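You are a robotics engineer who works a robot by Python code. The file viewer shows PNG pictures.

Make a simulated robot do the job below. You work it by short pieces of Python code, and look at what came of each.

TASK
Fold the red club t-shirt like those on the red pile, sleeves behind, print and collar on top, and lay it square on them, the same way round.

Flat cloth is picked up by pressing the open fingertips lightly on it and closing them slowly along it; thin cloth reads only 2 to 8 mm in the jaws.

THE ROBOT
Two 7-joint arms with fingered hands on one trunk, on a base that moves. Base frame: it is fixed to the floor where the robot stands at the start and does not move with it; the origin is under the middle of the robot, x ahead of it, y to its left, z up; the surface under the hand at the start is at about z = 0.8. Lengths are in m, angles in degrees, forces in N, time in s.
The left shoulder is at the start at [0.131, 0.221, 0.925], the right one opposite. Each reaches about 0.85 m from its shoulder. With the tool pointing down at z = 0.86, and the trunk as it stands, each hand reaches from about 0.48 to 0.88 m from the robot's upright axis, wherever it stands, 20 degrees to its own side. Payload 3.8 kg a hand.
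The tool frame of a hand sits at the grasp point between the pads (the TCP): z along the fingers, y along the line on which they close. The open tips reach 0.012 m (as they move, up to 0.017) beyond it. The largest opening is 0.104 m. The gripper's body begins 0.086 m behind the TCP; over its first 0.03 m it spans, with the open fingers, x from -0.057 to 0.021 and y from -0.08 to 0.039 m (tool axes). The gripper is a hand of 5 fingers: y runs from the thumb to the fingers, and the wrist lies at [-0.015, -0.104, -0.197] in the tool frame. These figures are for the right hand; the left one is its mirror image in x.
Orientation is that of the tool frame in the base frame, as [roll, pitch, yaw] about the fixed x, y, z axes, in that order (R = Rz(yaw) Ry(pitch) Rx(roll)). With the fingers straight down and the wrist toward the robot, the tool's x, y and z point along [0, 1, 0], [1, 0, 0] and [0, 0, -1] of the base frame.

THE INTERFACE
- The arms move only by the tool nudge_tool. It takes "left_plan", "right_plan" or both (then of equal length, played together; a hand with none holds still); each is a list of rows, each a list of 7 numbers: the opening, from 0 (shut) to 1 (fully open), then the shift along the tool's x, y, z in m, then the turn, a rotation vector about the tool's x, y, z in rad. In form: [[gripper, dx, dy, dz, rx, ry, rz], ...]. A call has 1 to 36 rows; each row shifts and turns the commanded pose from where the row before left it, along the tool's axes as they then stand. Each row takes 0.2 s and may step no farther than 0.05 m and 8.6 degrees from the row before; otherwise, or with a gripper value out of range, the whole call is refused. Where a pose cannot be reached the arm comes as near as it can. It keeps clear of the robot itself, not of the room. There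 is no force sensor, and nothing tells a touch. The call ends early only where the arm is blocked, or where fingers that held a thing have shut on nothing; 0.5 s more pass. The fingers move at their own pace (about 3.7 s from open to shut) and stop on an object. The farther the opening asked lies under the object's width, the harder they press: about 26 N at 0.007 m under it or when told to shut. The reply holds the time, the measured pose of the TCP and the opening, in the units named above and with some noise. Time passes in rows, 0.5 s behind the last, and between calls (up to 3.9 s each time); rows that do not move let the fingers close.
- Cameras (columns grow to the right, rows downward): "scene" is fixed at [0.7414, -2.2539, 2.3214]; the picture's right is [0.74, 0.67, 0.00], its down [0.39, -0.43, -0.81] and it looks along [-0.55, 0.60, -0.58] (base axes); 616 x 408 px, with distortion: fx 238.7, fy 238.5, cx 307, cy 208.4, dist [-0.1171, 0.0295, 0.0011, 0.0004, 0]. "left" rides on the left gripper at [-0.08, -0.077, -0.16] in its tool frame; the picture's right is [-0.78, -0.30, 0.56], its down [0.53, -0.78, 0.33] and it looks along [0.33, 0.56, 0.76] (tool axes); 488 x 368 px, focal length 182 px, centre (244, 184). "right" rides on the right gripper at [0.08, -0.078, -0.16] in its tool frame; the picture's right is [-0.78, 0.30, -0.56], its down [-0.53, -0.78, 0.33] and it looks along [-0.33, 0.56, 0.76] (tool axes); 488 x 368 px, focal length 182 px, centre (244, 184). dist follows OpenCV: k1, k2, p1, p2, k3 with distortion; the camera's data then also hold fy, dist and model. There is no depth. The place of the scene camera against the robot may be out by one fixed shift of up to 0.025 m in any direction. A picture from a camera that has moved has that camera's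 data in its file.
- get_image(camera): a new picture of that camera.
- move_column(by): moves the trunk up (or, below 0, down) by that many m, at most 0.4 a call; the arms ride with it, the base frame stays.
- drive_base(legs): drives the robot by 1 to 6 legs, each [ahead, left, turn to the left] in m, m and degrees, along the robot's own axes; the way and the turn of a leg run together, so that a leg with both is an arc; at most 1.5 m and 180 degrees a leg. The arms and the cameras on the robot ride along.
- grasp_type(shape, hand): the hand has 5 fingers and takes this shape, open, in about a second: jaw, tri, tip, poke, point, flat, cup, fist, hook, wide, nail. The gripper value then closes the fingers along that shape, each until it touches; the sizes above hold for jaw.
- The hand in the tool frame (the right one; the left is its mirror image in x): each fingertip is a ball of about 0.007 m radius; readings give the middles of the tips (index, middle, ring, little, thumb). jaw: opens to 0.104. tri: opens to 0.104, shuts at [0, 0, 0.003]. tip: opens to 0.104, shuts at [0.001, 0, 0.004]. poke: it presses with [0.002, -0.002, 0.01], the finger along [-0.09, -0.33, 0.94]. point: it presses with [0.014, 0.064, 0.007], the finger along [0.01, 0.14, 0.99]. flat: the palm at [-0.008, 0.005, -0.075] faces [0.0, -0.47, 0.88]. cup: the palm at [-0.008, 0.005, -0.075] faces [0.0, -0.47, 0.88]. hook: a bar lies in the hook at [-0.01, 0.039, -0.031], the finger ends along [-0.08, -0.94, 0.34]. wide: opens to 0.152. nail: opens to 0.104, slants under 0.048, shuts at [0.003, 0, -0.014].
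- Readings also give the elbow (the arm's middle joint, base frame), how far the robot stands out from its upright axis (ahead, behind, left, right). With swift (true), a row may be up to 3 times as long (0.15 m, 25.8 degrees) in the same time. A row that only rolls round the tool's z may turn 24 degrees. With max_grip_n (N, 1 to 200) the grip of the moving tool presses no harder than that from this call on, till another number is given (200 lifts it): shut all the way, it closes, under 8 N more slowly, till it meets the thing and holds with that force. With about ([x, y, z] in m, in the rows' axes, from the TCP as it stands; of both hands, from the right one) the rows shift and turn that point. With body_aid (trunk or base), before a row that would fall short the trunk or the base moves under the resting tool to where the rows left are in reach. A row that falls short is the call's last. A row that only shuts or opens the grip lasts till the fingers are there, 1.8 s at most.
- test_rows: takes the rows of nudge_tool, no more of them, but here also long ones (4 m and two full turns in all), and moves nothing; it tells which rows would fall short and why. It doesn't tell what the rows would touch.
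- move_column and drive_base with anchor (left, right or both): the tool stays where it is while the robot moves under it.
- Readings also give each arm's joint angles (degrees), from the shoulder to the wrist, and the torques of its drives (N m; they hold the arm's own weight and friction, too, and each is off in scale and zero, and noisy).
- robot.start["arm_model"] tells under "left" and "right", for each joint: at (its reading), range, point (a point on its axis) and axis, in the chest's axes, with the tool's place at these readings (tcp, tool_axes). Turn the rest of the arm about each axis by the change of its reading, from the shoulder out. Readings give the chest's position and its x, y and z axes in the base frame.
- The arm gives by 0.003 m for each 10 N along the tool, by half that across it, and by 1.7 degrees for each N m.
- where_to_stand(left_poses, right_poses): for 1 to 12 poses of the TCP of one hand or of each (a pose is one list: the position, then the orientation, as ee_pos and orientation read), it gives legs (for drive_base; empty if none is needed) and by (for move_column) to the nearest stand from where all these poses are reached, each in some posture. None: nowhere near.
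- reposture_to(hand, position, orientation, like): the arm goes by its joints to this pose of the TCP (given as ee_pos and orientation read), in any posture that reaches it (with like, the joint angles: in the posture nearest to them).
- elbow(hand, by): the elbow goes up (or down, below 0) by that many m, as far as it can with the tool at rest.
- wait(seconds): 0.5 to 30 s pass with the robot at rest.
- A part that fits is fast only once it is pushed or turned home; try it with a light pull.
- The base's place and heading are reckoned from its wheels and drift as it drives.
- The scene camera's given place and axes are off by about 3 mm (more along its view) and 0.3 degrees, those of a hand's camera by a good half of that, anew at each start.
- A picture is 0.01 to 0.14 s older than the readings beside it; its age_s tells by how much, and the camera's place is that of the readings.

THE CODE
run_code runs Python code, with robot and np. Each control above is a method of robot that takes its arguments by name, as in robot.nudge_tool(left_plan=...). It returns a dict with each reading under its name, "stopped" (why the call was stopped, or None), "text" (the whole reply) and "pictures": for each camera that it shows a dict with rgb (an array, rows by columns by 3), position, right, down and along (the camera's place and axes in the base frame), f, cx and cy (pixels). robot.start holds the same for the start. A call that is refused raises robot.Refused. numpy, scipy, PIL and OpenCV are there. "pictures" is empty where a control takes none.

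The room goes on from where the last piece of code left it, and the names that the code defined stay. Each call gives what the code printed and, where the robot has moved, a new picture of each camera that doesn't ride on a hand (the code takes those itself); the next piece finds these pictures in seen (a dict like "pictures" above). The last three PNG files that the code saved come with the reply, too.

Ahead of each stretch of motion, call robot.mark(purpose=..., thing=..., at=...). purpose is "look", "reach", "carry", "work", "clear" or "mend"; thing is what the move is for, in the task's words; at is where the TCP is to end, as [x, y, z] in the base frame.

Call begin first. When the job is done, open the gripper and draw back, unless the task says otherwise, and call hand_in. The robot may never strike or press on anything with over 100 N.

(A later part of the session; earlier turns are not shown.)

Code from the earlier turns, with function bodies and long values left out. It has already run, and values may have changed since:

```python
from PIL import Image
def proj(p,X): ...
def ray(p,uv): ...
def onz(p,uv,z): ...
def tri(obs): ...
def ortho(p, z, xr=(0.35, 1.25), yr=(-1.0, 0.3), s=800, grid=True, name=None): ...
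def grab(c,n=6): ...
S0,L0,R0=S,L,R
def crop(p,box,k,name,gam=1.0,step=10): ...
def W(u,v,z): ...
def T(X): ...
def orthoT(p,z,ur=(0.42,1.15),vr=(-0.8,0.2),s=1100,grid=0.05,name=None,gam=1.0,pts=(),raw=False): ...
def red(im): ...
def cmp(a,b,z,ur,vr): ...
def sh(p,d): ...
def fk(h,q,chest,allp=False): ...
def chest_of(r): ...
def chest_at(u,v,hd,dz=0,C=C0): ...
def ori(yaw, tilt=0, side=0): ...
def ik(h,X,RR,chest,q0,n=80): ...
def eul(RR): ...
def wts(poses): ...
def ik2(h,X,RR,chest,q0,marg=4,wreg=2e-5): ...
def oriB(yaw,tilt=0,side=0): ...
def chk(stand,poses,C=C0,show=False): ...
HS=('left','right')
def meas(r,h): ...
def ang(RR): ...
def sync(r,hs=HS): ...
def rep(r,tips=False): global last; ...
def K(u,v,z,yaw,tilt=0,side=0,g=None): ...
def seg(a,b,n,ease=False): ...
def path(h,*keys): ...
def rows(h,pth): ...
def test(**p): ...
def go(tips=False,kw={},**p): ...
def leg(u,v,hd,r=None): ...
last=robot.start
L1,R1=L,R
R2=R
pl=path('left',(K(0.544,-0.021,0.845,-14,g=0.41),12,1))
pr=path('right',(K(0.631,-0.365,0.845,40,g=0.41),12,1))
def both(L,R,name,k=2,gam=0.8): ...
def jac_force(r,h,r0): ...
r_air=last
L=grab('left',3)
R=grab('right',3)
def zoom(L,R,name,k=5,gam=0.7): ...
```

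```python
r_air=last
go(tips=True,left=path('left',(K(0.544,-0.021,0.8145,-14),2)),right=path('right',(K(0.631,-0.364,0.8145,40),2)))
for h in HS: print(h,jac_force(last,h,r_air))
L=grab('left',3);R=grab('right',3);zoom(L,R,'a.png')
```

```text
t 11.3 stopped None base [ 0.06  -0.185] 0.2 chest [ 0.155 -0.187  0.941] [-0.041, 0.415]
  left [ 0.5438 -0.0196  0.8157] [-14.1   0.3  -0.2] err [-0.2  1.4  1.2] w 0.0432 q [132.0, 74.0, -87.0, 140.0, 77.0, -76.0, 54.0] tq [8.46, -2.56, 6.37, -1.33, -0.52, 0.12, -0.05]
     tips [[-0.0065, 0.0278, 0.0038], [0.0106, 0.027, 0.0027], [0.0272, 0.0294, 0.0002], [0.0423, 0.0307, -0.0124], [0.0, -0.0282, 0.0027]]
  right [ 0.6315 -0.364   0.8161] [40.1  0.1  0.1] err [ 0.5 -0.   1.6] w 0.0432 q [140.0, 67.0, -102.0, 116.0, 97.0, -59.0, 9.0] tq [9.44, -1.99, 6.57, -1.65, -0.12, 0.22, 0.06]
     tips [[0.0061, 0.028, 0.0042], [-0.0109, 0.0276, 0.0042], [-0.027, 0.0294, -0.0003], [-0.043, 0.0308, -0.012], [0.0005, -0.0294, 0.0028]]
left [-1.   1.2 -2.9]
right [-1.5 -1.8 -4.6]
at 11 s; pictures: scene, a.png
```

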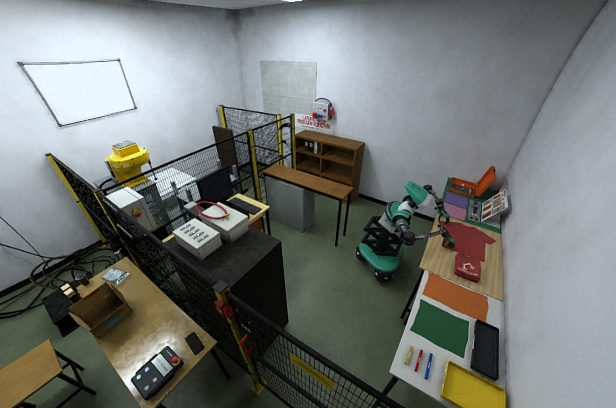

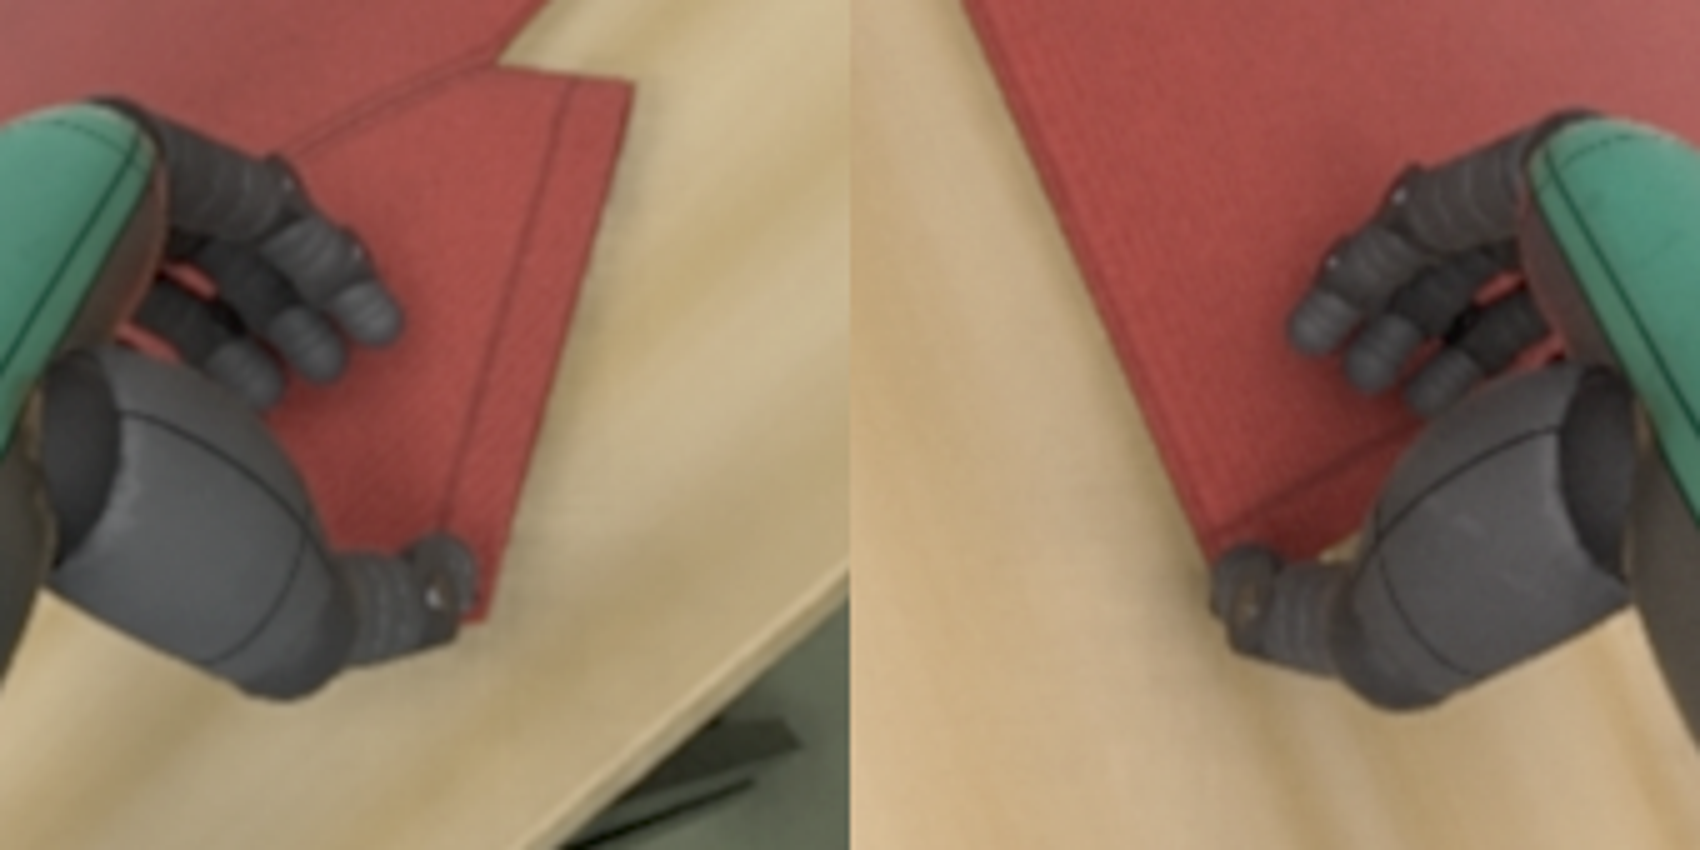

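```python
def pinch(h,u,v,z,yaw,g0,keep=+1,t0=2.5,t1=5,n=10,hold=3):
    # keep=+1: fingers stay, thumb sweeps; -1: thumb stays
    out=[K(u,v,z,yaw,t0,g=g0)]
    for i in range(1,n+1):
        s=i/n; d=keep*s*g0*0.104/2*0.95
        out.append(K(u+d*np.cos(np.radians(yaw)),v+d*np.sin(np.radians(yaw)),z,yaw,t0+(t1-t0)*s,g=g0*(1-s)))
    return out+[out[-1]]*hold
go(tips=True,left=pinch('left',0.544,-0.021,0.8143,-14,0.41),right=pinch('right',0.631,-0.364,0.8145,40,0.41))
for h in HS: print(h,jac_force(last,h,r_air))
L=grab('left',3);R=grab('right',3);zoom(L,R,'a.png')
```

```text
t 14.5 stopped None base [ 0.06  -0.185] 0.2 chest [ 0.155 -0.187  0.941] [-0.041, 0.415]
  left [ 0.5633 -0.0248  0.8148] [-14.2   4.7   0. ] err [-0.4  1.1  0.5] w 0.0051 q [130.0, 74.0, -87.0, 140.0, 72.0, -72.0, 56.0] tq [9.73, -2.12, 6.81, -1.39, -0.48, 0.34, -0.05]
     tips [[-0.007, 0.0096, 0.0041], [0.0108, 0.0087, 0.0019], [0.0276, 0.004, 0.0002], [0.0435, 0.0084, -0.0117], [-0.0012, -0.0027, 0.0004]]
  right [ 0.6468 -0.3508  0.8156] [40.2  4.8 -0. ] err [0.3 0.2 1.1] w 0.0048 q [138.0, 67.0, -102.0, 115.0, 95.0, -53.0, 10.0] tq [11.09, -1.59, 7.61, -2.18, -0.23, 0.65, 0.04]
     tips [[0.003, 0.0125, 0.0049], [-0.0099, 0.0072, 0.0038], [-0.0271, 0.0052, -0.0005], [-0.0419, 0.0075, -0.0118], [0.0004, -0.0005, 0.0008]]
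left [-2.6  2.3  0.1]
right [-1.4 -2.6 -1.2]
at 15 s; pictures: scene, a.png
```

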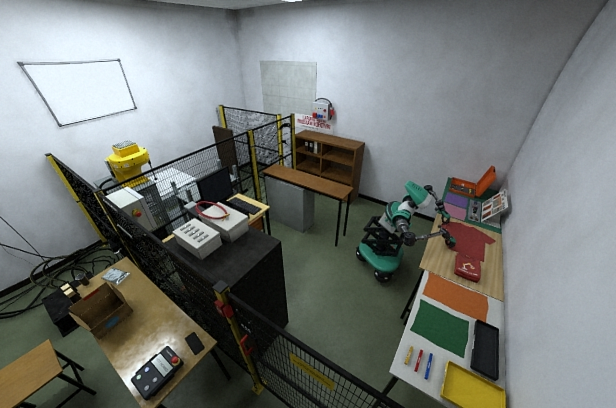

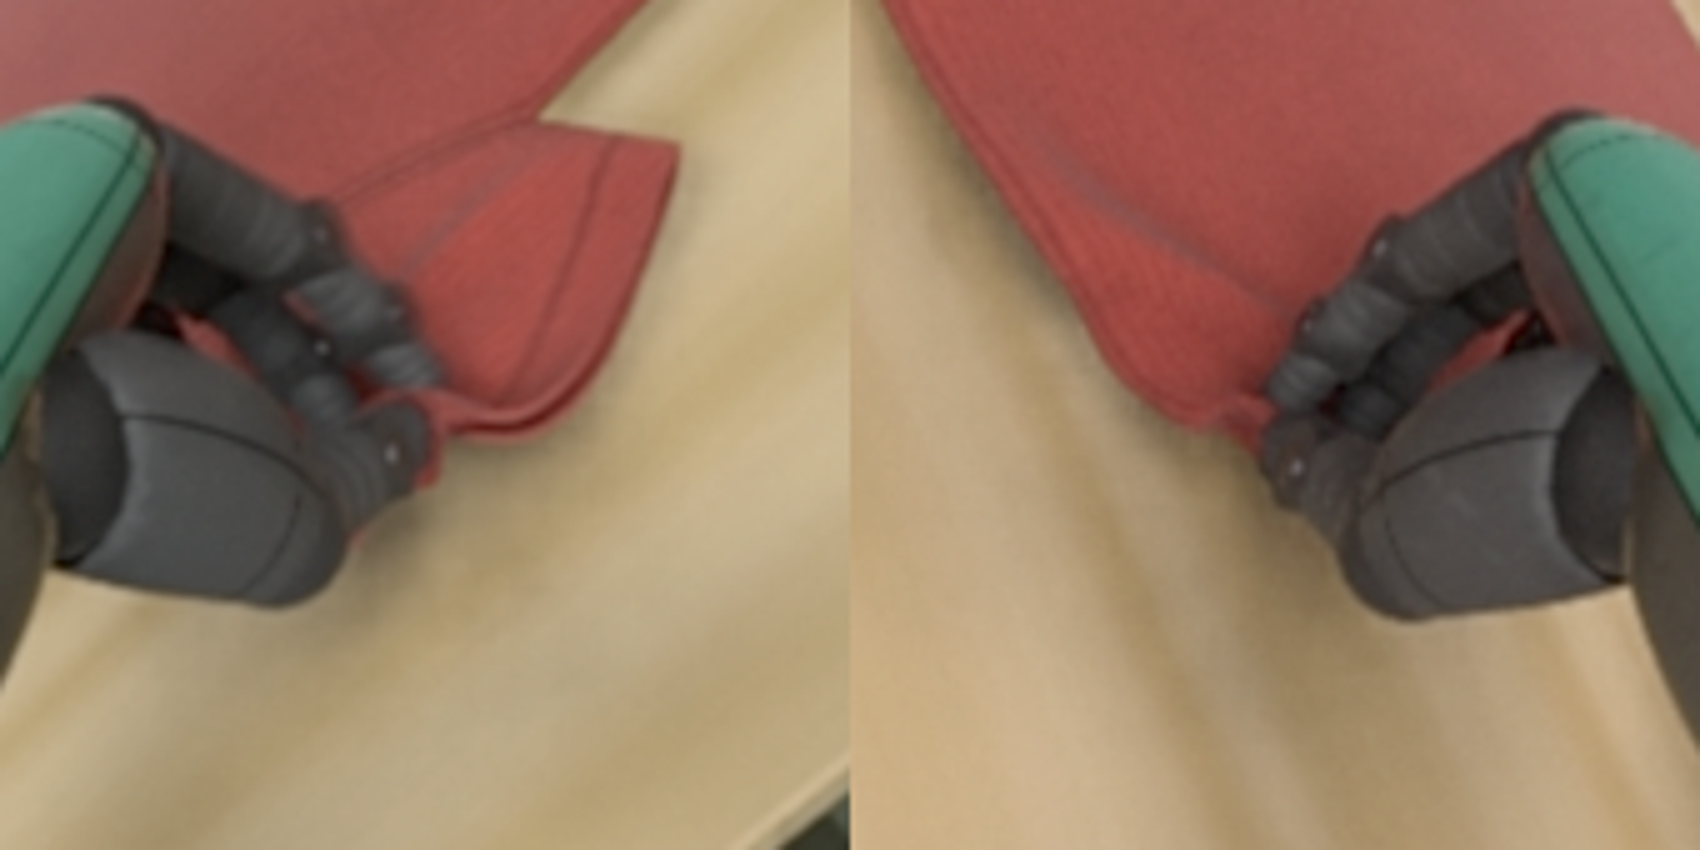

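```python
def arc(p0,p1,hgt,a0,a1,n,flat=0.12,g=0.0):
    out=[];p0=np.array(p0);p1=np.array(p1);a0=np.array(a0,float);a1=np.array(a1,float)
    for i in range(1,n+1):
        s=i/n; th=np.pi*s; k=1-flat*abs(np.sin(2*th))
        p=(p0+p1)/2-(p1-p0)/2*np.cos(th)*k; p[2]=p0[2]+(p1[2]-p0[2])*s+hgt*np.sin(th)*k
        a=a0+(a1-a0)*s
        out.append(K(*p,*a,g=g))
    return out
AL=arc((0.5637,-0.026,0.8145),(0.805,-0.026,0.828),0.112,(-14,5),(10,-15),20)
AR=arc((0.6465,-0.351,0.8145),(0.724,-0.351,0.828),0.040,(40,5),(-10,-15),20)
test(left=AL,right=AR)
robot.mark(purpose='work',thing='fold the near side and sleeve of the red club t-shirt behind',at=W(0.805,-0.026,0.828).tolist())
go(left=AL[:15],right=AR[:15])
L=grab('left',3);R=grab('right',3);both(L,R,'a.png')
S=grab('scene',6);crop(S,(410,195,510,295),9,'b.png',0.7)
```

```text
left 20 max step 0.019 1.6
right 20 max step 0.007 2.7
every row is in reach
left fingertips at the last pose, as now bent (base frame): [[0.81, 0.088, 0.823], [0.802, 0.108, 0.824], [0.794, 0.123, 0.828], [0.795, 0.14, 0.839], [0.799, 0.093, 0.829]]
right fingertips at the last pose, as now bent (base frame): [[0.779, -0.234, 0.821], [0.775, -0.25, 0.823], [0.773, -0.266, 0.827], [0.777, -0.281, 0.838], [0.768, -0.236, 0.828]]
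t 18.5 stopped None base [ 0.06  -0.185] 0.2 chest [ 0.155 -0.188  0.942] [-0.041, 0.415]
  left [ 0.759  -0.0253  0.8947] [ 3.7 -9.7 -0. ] err [-0.4  0.7  0.4] w 0.0033 q [136.0, 34.0, -90.0, 74.0, 84.0, -86.0, 43.0] tq [18.2, -1.08, 7.77, -0.91, -0.53, 0.46, 0.02]
  right [ 0.7092 -0.351   0.8496] [  2.8 -10.    0. ] err [-0.2  0.   0.1] w 0.0045 q [145.0, 44.0, -106.0, 92.0, 92.0, -74.0, 46.0] tq [15.03, -1.08, 7.78, -2.79, -0.48, 0.57, 0.05]
at 19 s; pictures: scene, a.png, b.png
```

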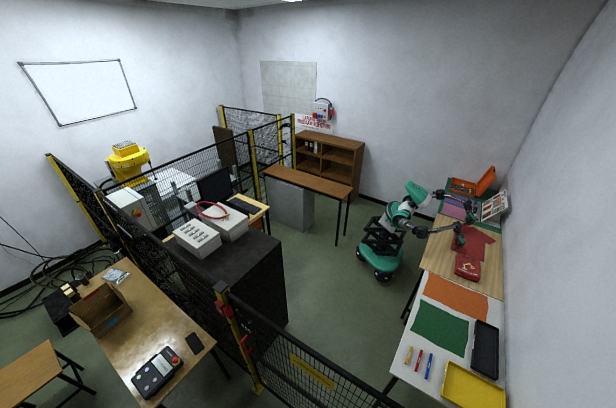

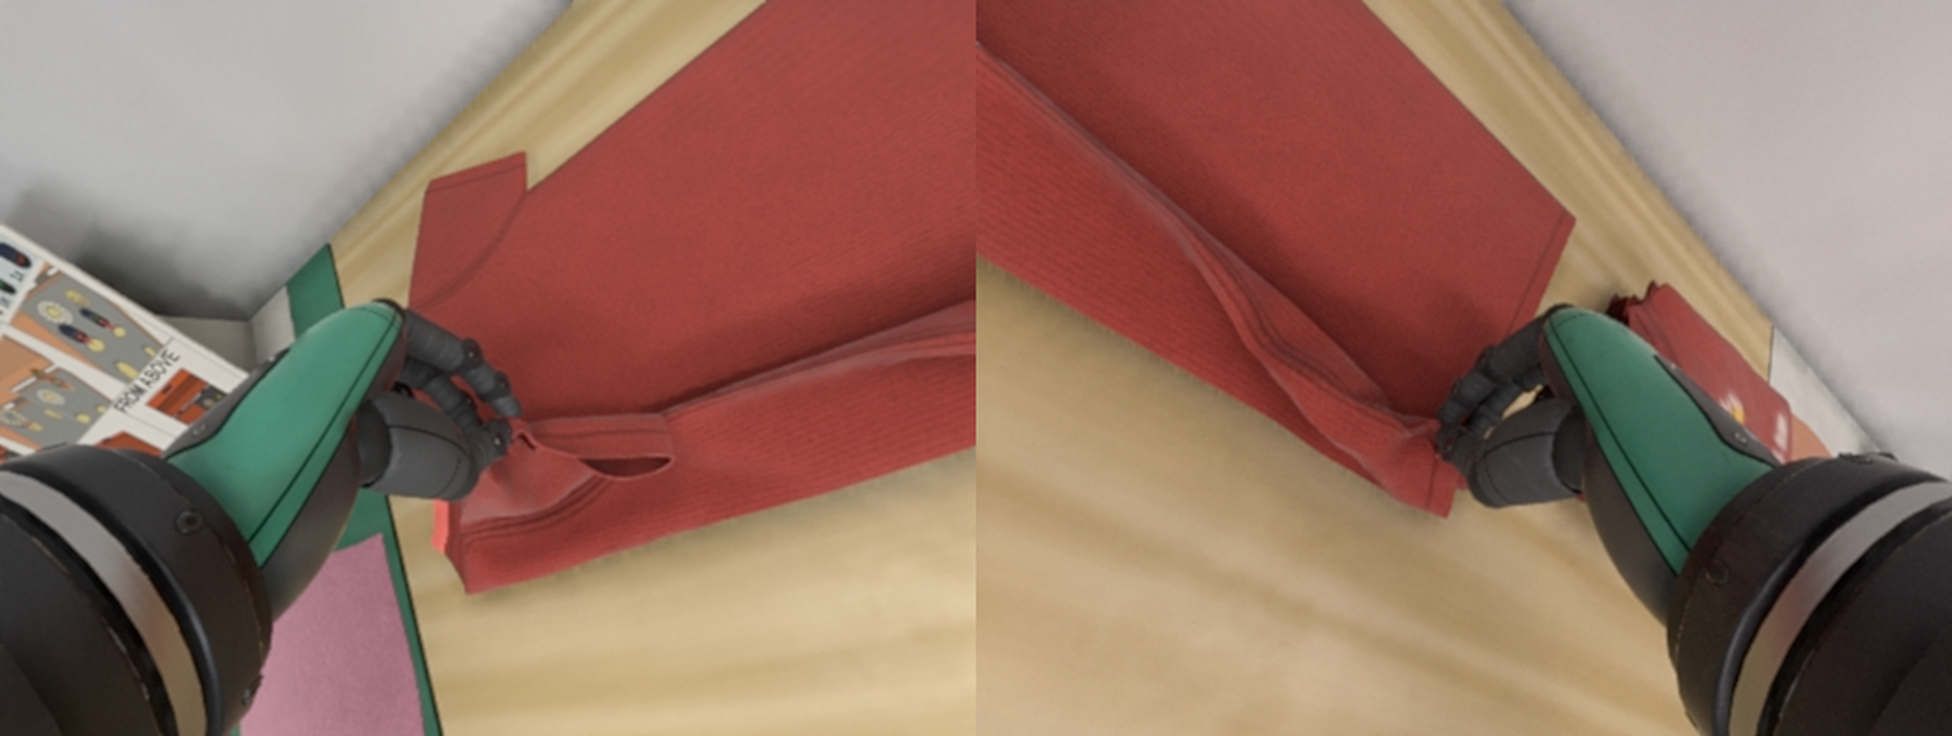

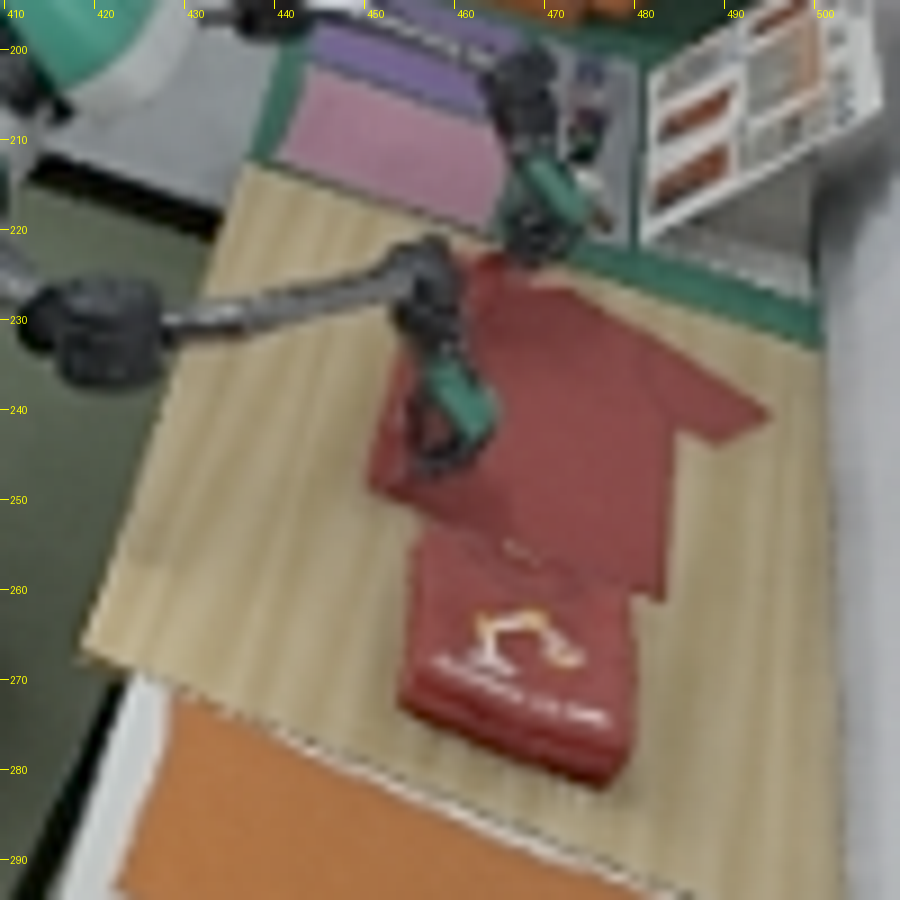

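```python
def two(L,R,z,name,ur=(0.6,1.1),vr=(-0.45,0.15),s=1500,gam=0.75,pts=()):
    a=orthoT(L,z,ur,vr,s,gam=gam,pts=pts);b=orthoT(R,z,ur,vr,s,gam=gam,pts=pts)
    Image.fromarray(np.hstack([np.array(a),np.array(b)])).save(name)
two(L,R,0.81,'a.png');zoom(L,R,'b.png')
```

```text
at 19 s; pictures: a.png, b.png
```

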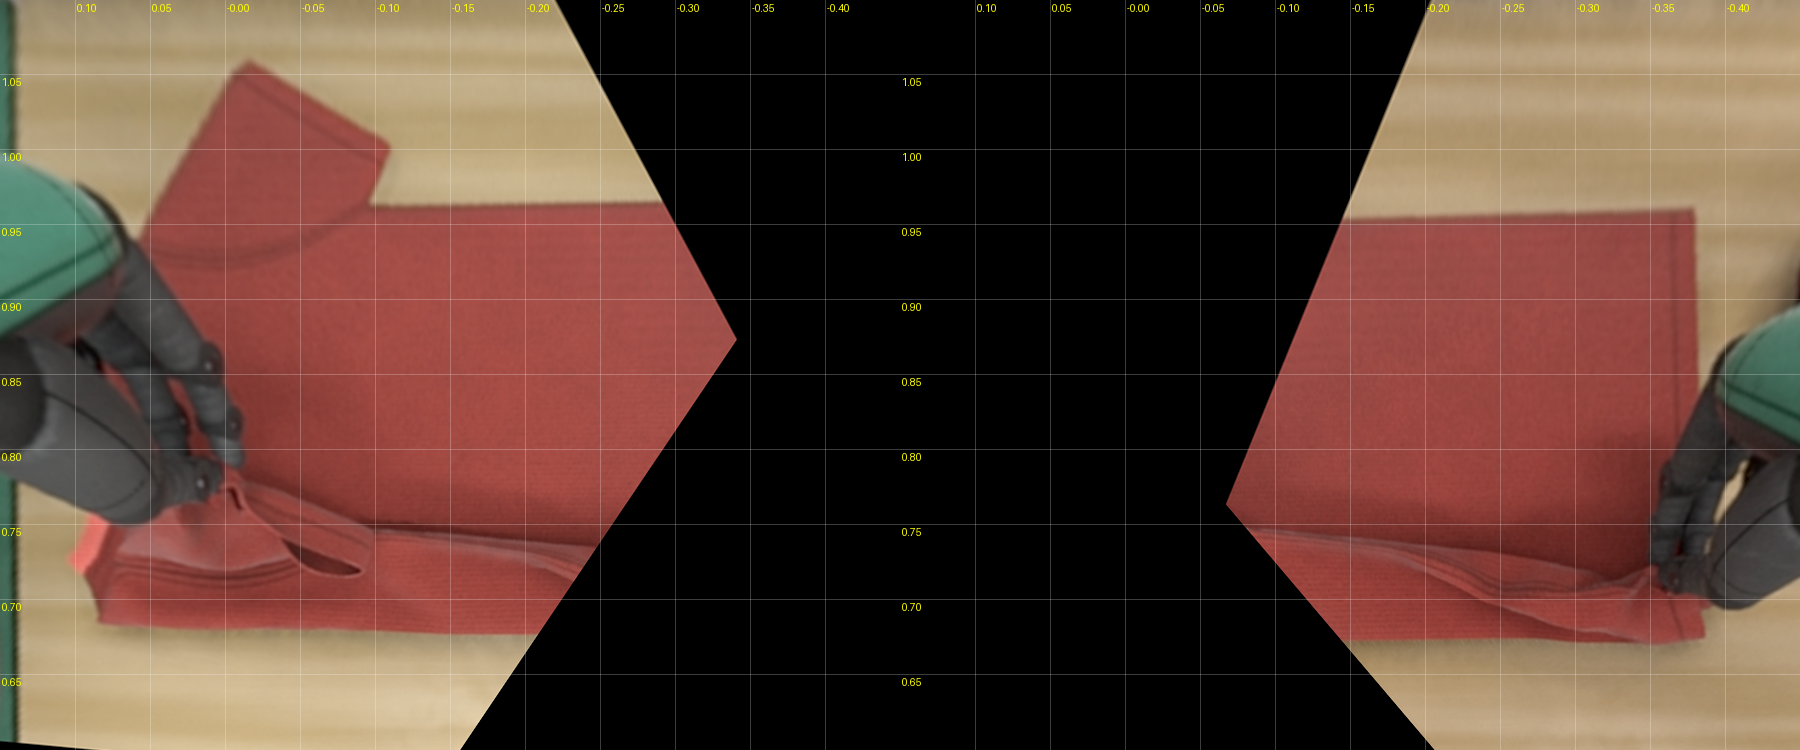

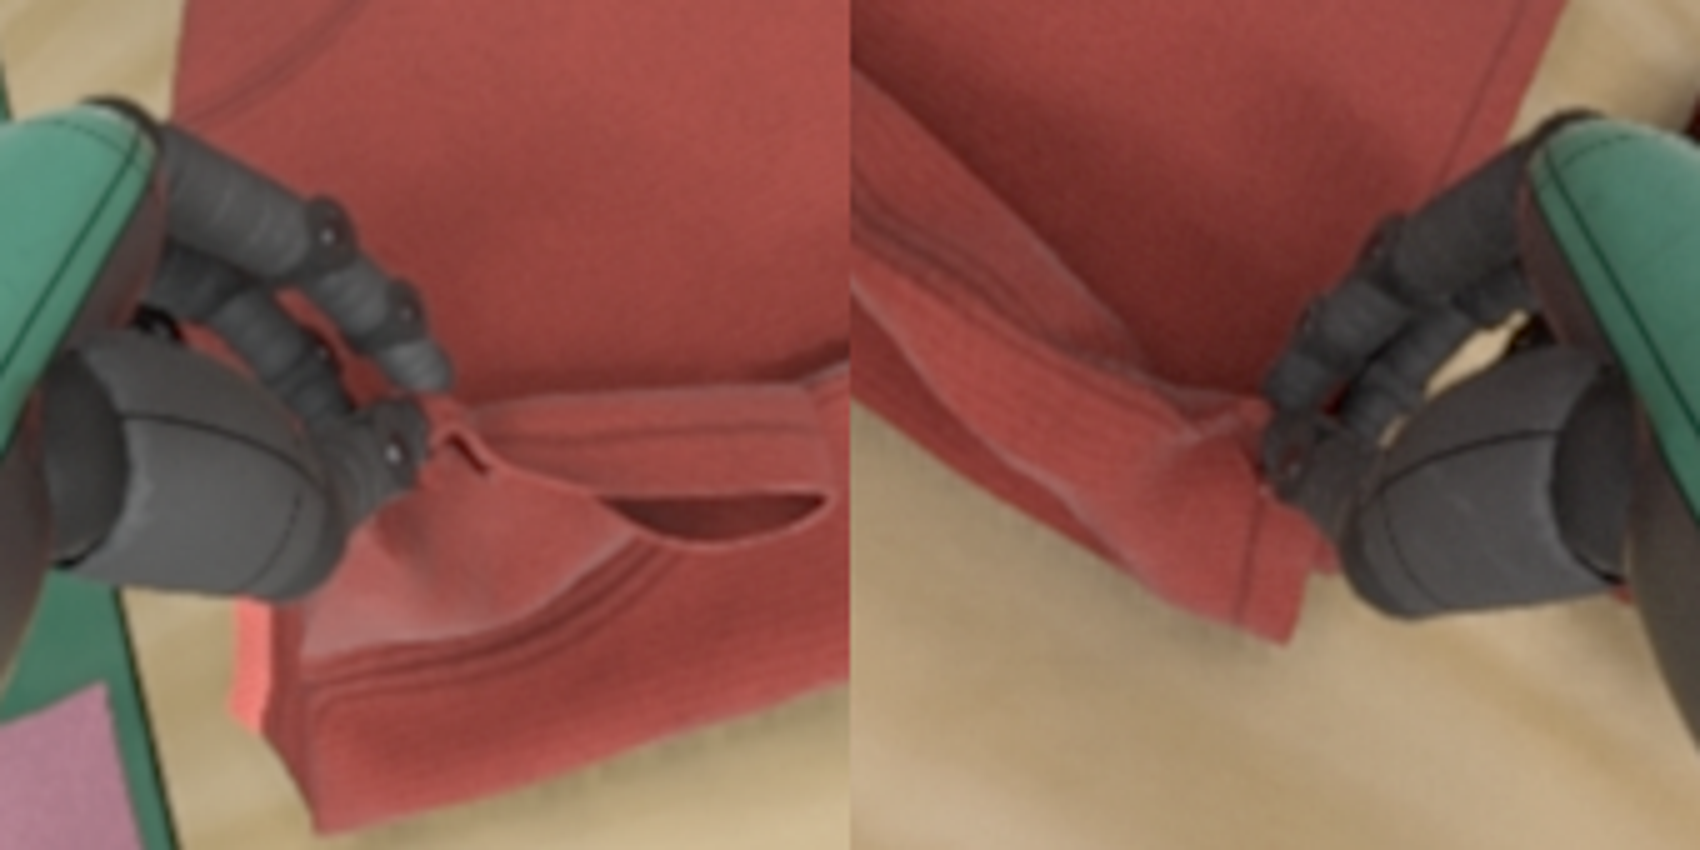

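```python
pl=path('left',(K(0.79,-0.026,0.865,7,-13),3),(K(0.812,-0.026,0.832,10,-15),4))
pr=path('right',(K(0.736,-0.356,0.843,-4,-13),3),(K(0.755,-0.360,0.829,-10,-15),4))
go(left=pl,right=pr)
L=grab('left',3);R=grab('right',3);both(L,R,'c.png');two(L,R,0.812,'a.png');zoom(L,R,'b.png')
```

```text
t 20.6 stopped None base [ 0.06  -0.185] 0.2 chest [ 0.155 -0.187  0.942] [-0.041, 0.415]
  left [ 0.811  -0.0252  0.8327] [  9.7 -14.9  -0. ] err [-1.   0.8  0.7] w 0.0033 q [128.0, 22.0, -91.0, 51.0, 83.0, -83.0, 39.0] tq [20.64, -0.5, 6.22, -0.06, -0.39, 0.41, 0.03]
  right [ 0.7552 -0.3597  0.8286] [-10.1 -14.8   0.1] err [ 0.2  0.3 -0.4] w 0.0045 q [140.0, 34.0, -107.0, 75.0, 93.0, -78.0, 50.0] tq [17.57, -0.4, 7.14, -2.6, -0.45, 0.46, 0.07]
at 21 s; pictures: scene, c.png, a.png, b.png
```

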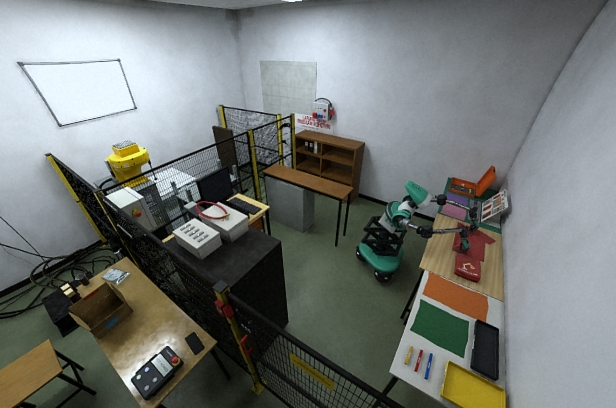

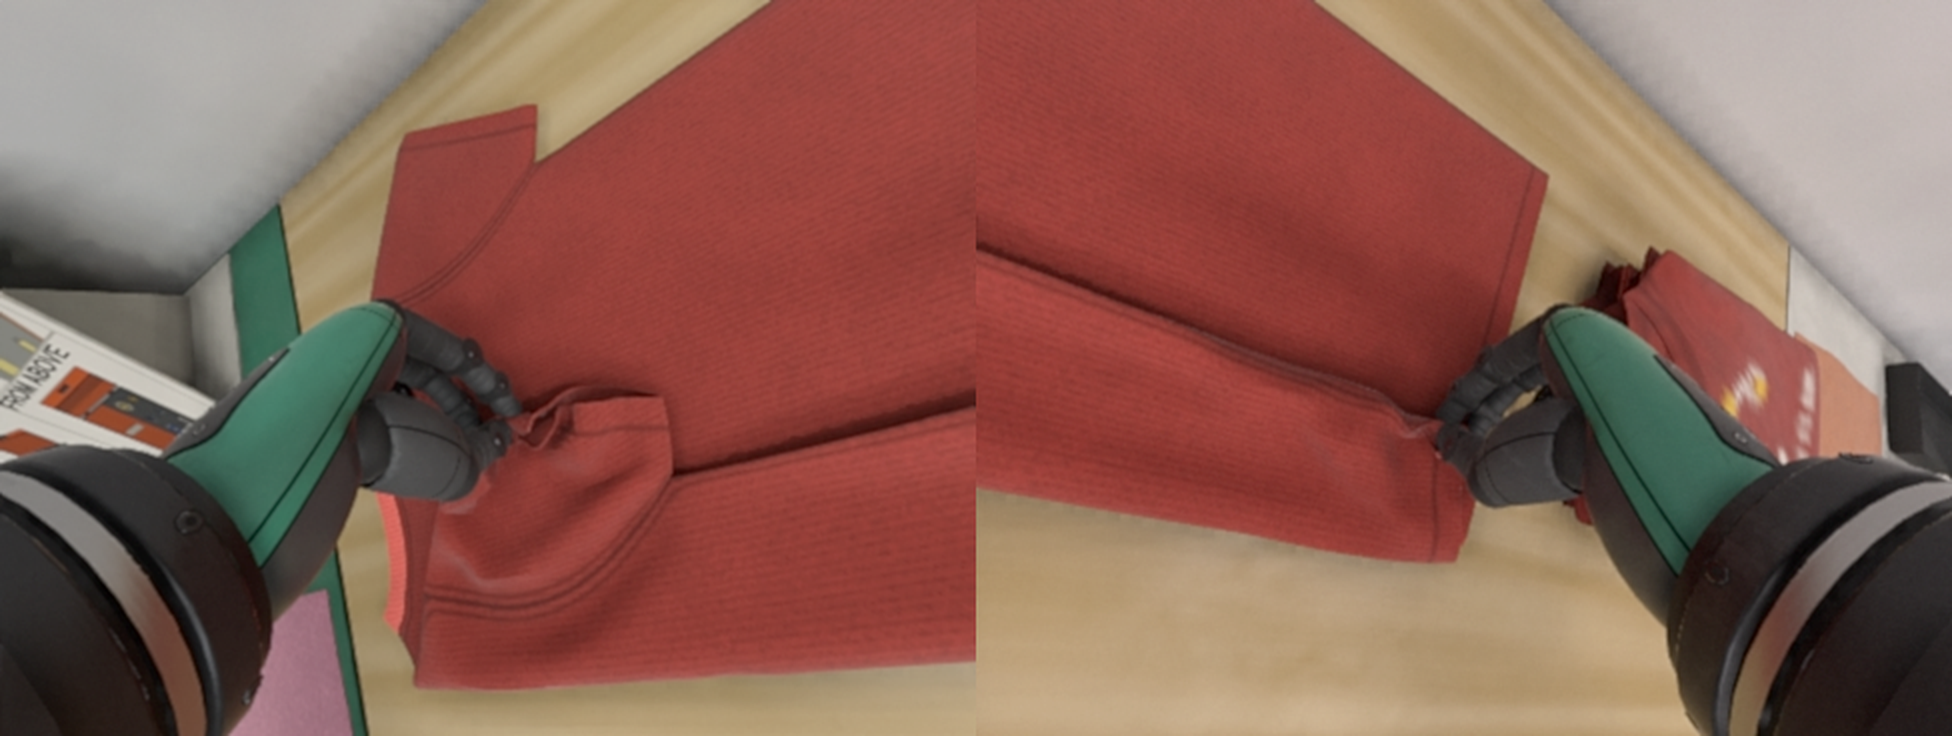

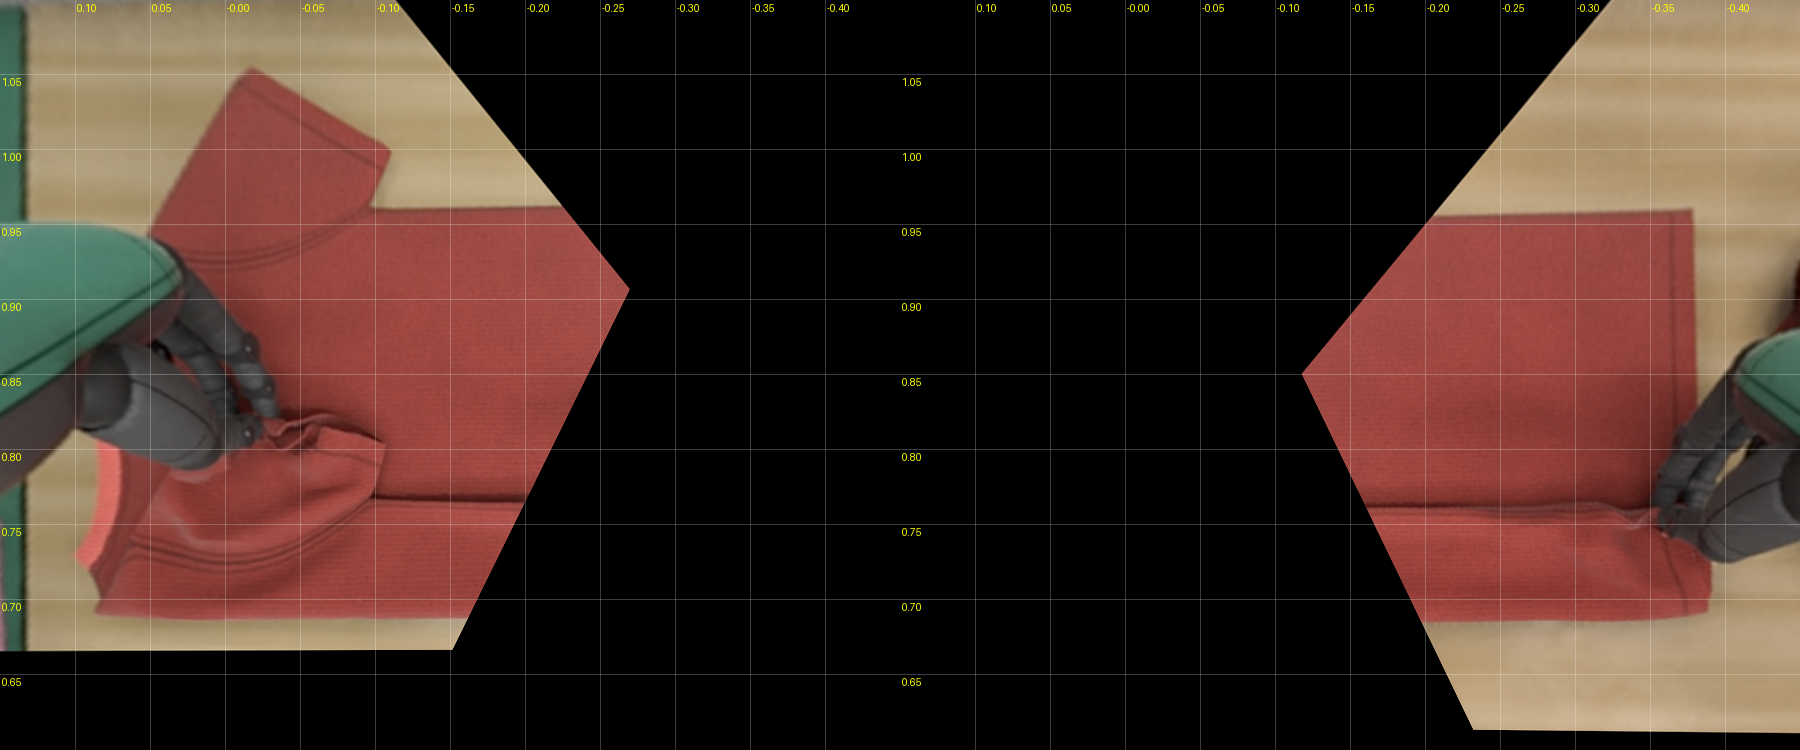

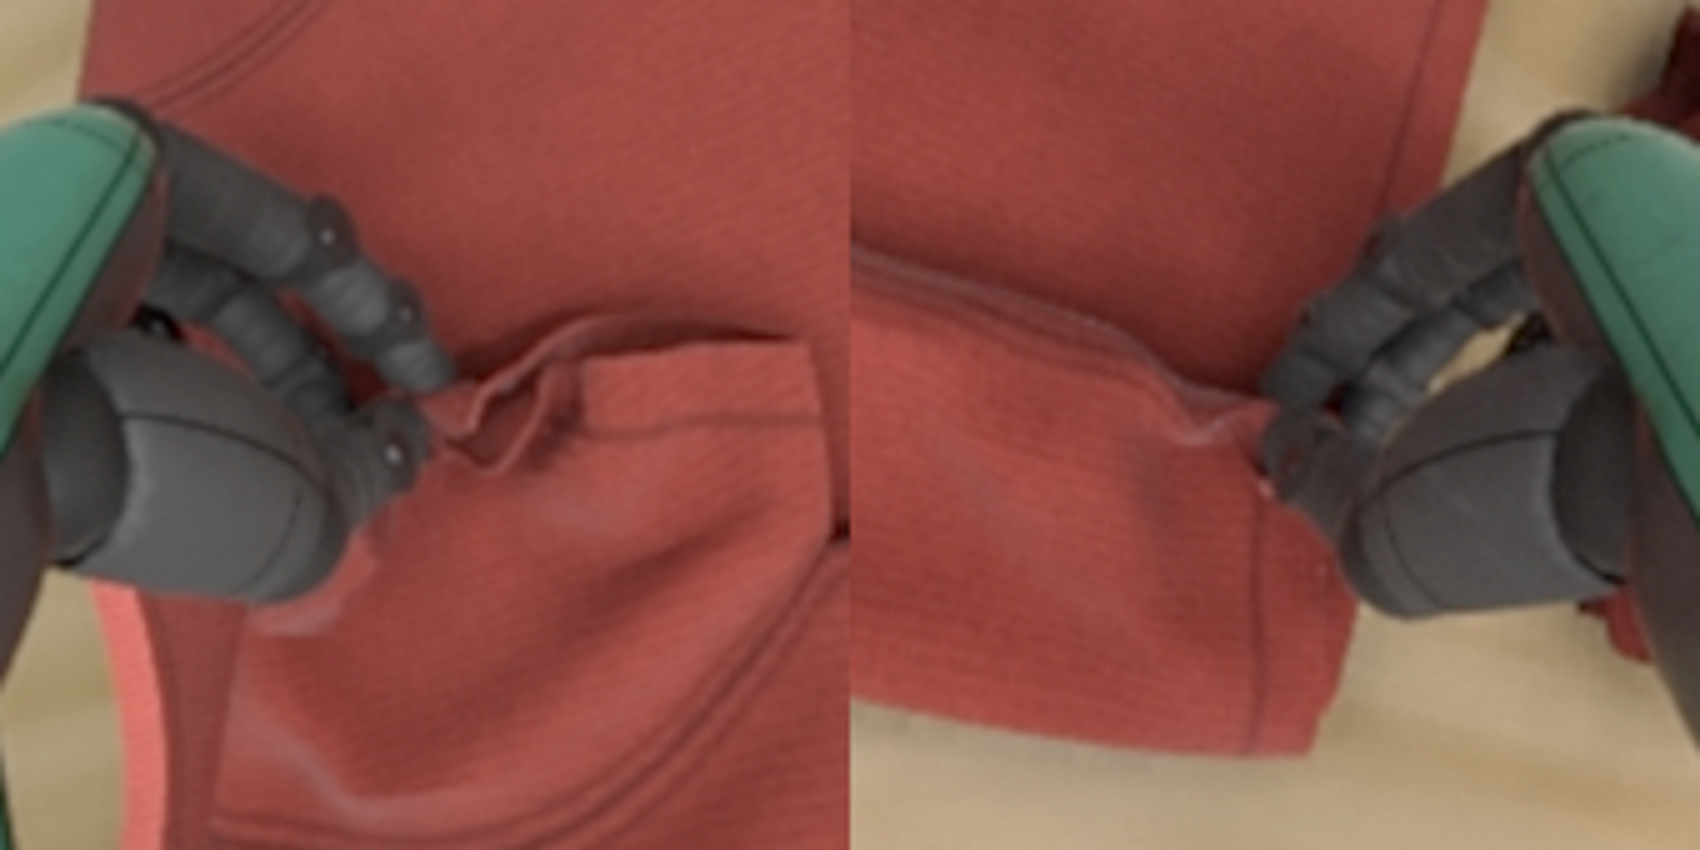

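```python
pl=path('left',(K(0.832,-0.022,0.831,10,-6,g=0.36),7),(K(0.852,-0.018,0.838,10,0,g=0.41),3),(K(0.865,-0.018,0.90,14,2.5),4))
pr=path('right',(K(0.773,-0.364,0.828,-12,-6,g=0.36),7),(K(0.788,-0.368,0.836,-16,0,g=0.41),3),(K(0.79,-0.362,0.90,-35,0),4))
test(left=pl,right=pr)
robot.mark(purpose='clear',thing='near side of the red club t-shirt',at=W(0.865,-0.018,0.90).tolist())
go(left=pl,right=pr)
L=grab('left',3);R=grab('right',3);both(L,R,'c.png');two(L,R,0.81,'a.png')
```

```text
left 14 max step 0.016 2.0
right 14 max step 0.016 4.8
every row is in reach
left fingertips at the last pose, as now bent (base frame): [[0.87, 0.106, 0.897], [0.859, 0.126, 0.898], [0.85, 0.14, 0.901], [0.846, 0.154, 0.913], [0.857, 0.111, 0.901]]
right fingertips at the last pose, as now bent (base frame): [[0.849, -0.239, 0.896], [0.838, -0.253, 0.897], [0.828, -0.266, 0.9], [0.822, -0.28, 0.912], [0.835, -0.237, 0.9]]
t 24.6 stopped None base [ 0.06  -0.185] 0.2 chest [ 0.155 -0.187  0.941] [-0.041, 0.415]
  left [ 0.8646 -0.0174  0.9008] [14.   2.6 -0.2] err [-0.4  0.6  0.8] w 0.0411 q [134.0, 20.0, -93.0, 49.0, 73.0, -75.0, 45.0] tq [20.99, -0.29, 6.14, -0.73, -0.65, 0.4, 0.02]
  right [ 0.7898 -0.3622  0.9005] [-34.7  -0.    0.2] err [-0.2 -0.2  0.5] w 0.0426 q [148.0, 26.0, -111.0, 71.0, 83.0, -85.0, 76.0] tq [17.47, -0.05, 6.57, -3.69, -0.72, 0.24, 0.06]
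at 25 s; pictures: scene, c.png, a.png
```

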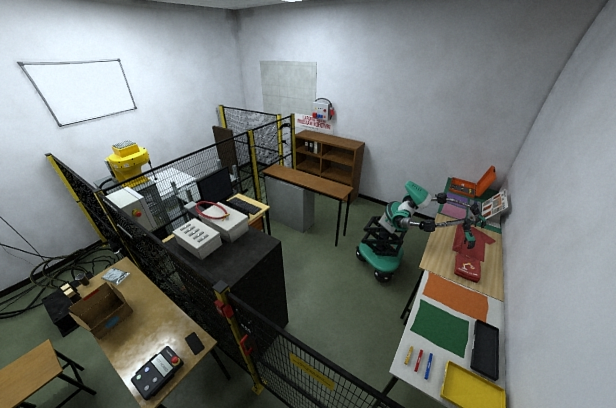

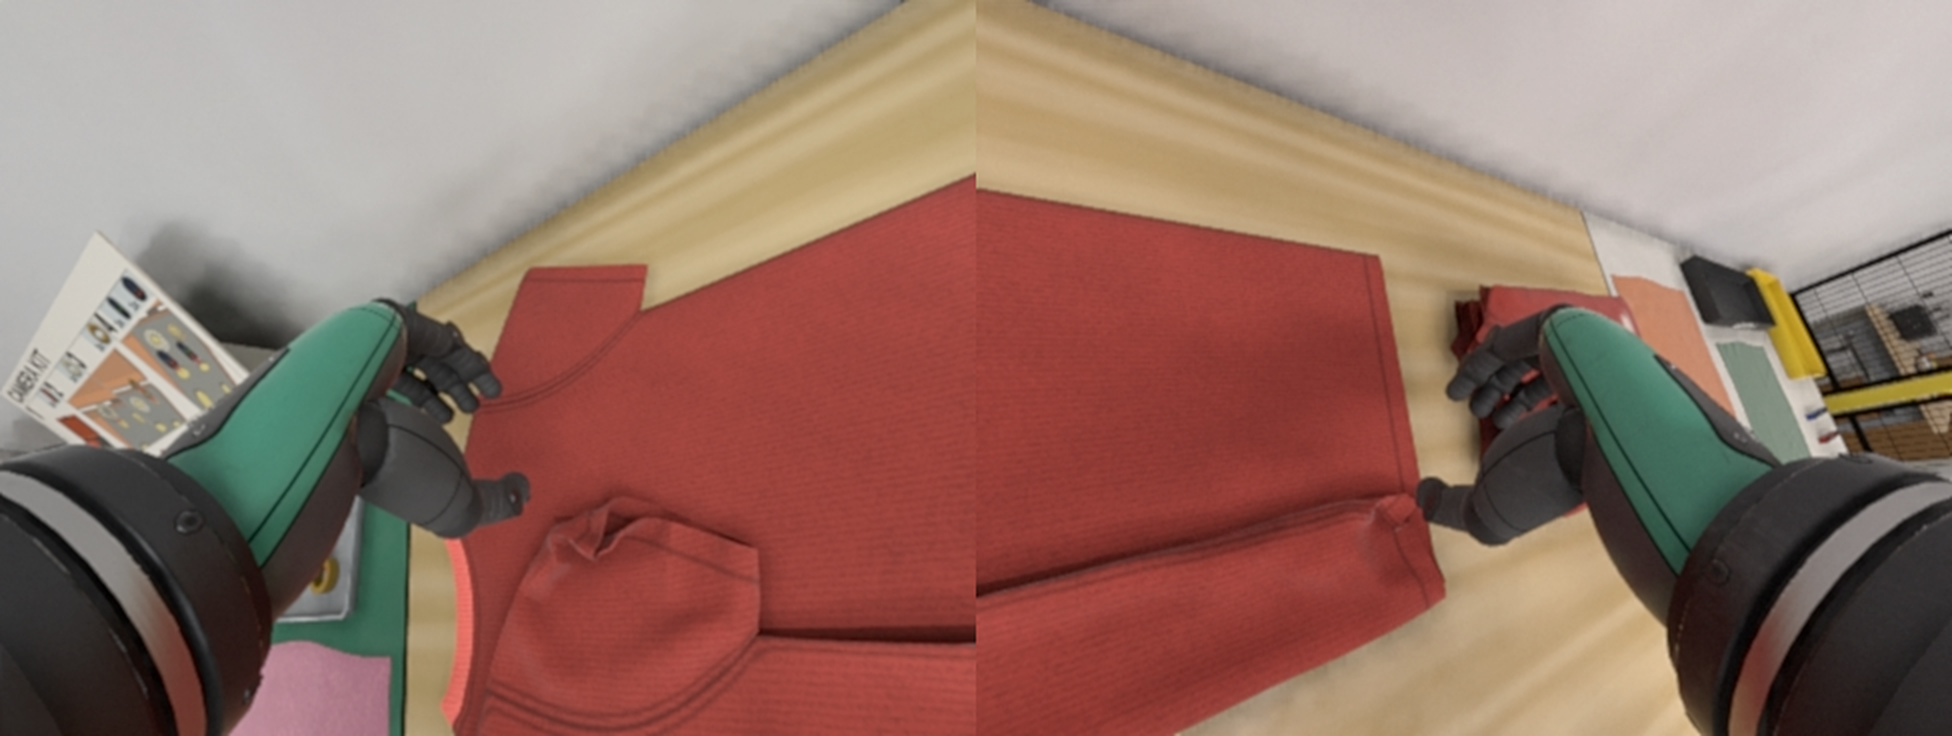

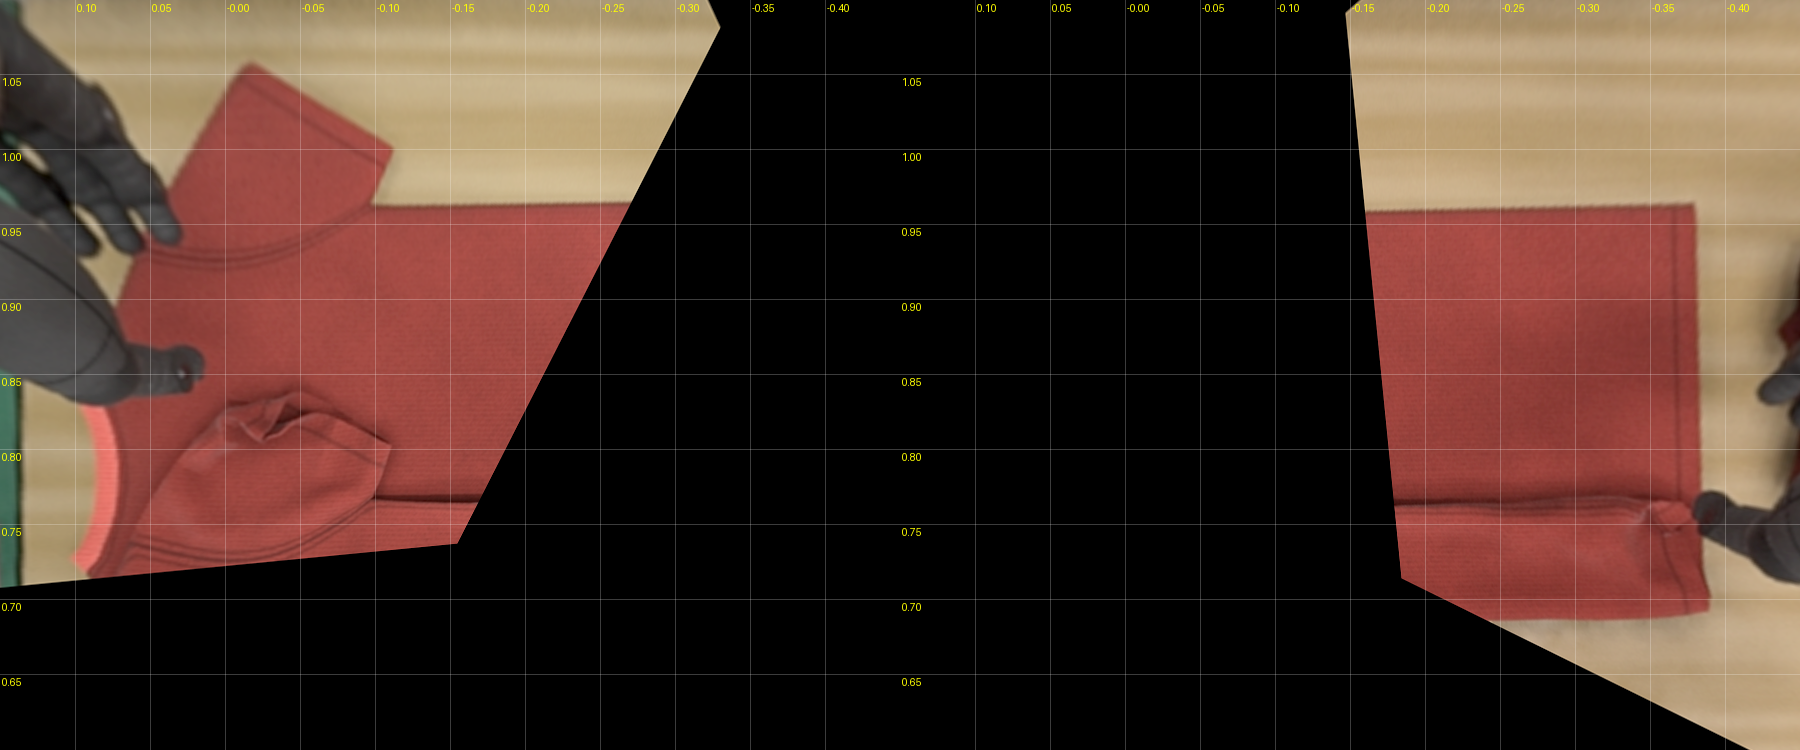

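```python
robot.mark(purpose='reach',thing='far sleeve and hem corner of the red club t-shirt',at=W(1.025,-0.022,0.816).tolist())
r=robot.drive_base(legs=[[0.15,0,0]]); sync(r); rep(r)
L=grab('left',3);R=grab('right',3);both(L,R,'c.png');two(L,R,0.807,'a.png',ur=(0.65,1.15))
```

```text
t 26.9 stopped None base [ 0.208 -0.186] 0.2 chest [ 0.304 -0.187  0.941] [-0.04, 0.416]
  left [ 1.0129 -0.0162  0.9019] [14.1  2.7 -0.2] err [0. 0. 0.] w 0.0411 q [134.0, 20.0, -93.0, 50.0, 73.0, -75.0, 45.0] tq [19.77, -0.37, 5.94, -0.61, -0.62, 0.63, -0.01]
  right [ 0.9387 -0.3612  0.9012] [-34.7   0.1   0.2] err [0. 0. 0.] w 0.0426 q [148.0, 26.0, -111.0, 71.0, 83.0, -85.0, 76.0] tq [17.12, -0.12, 6.34, -3.46, -0.75, 0.33, 0.11]
at 27 s; pictures: scene, c.png, a.png
```

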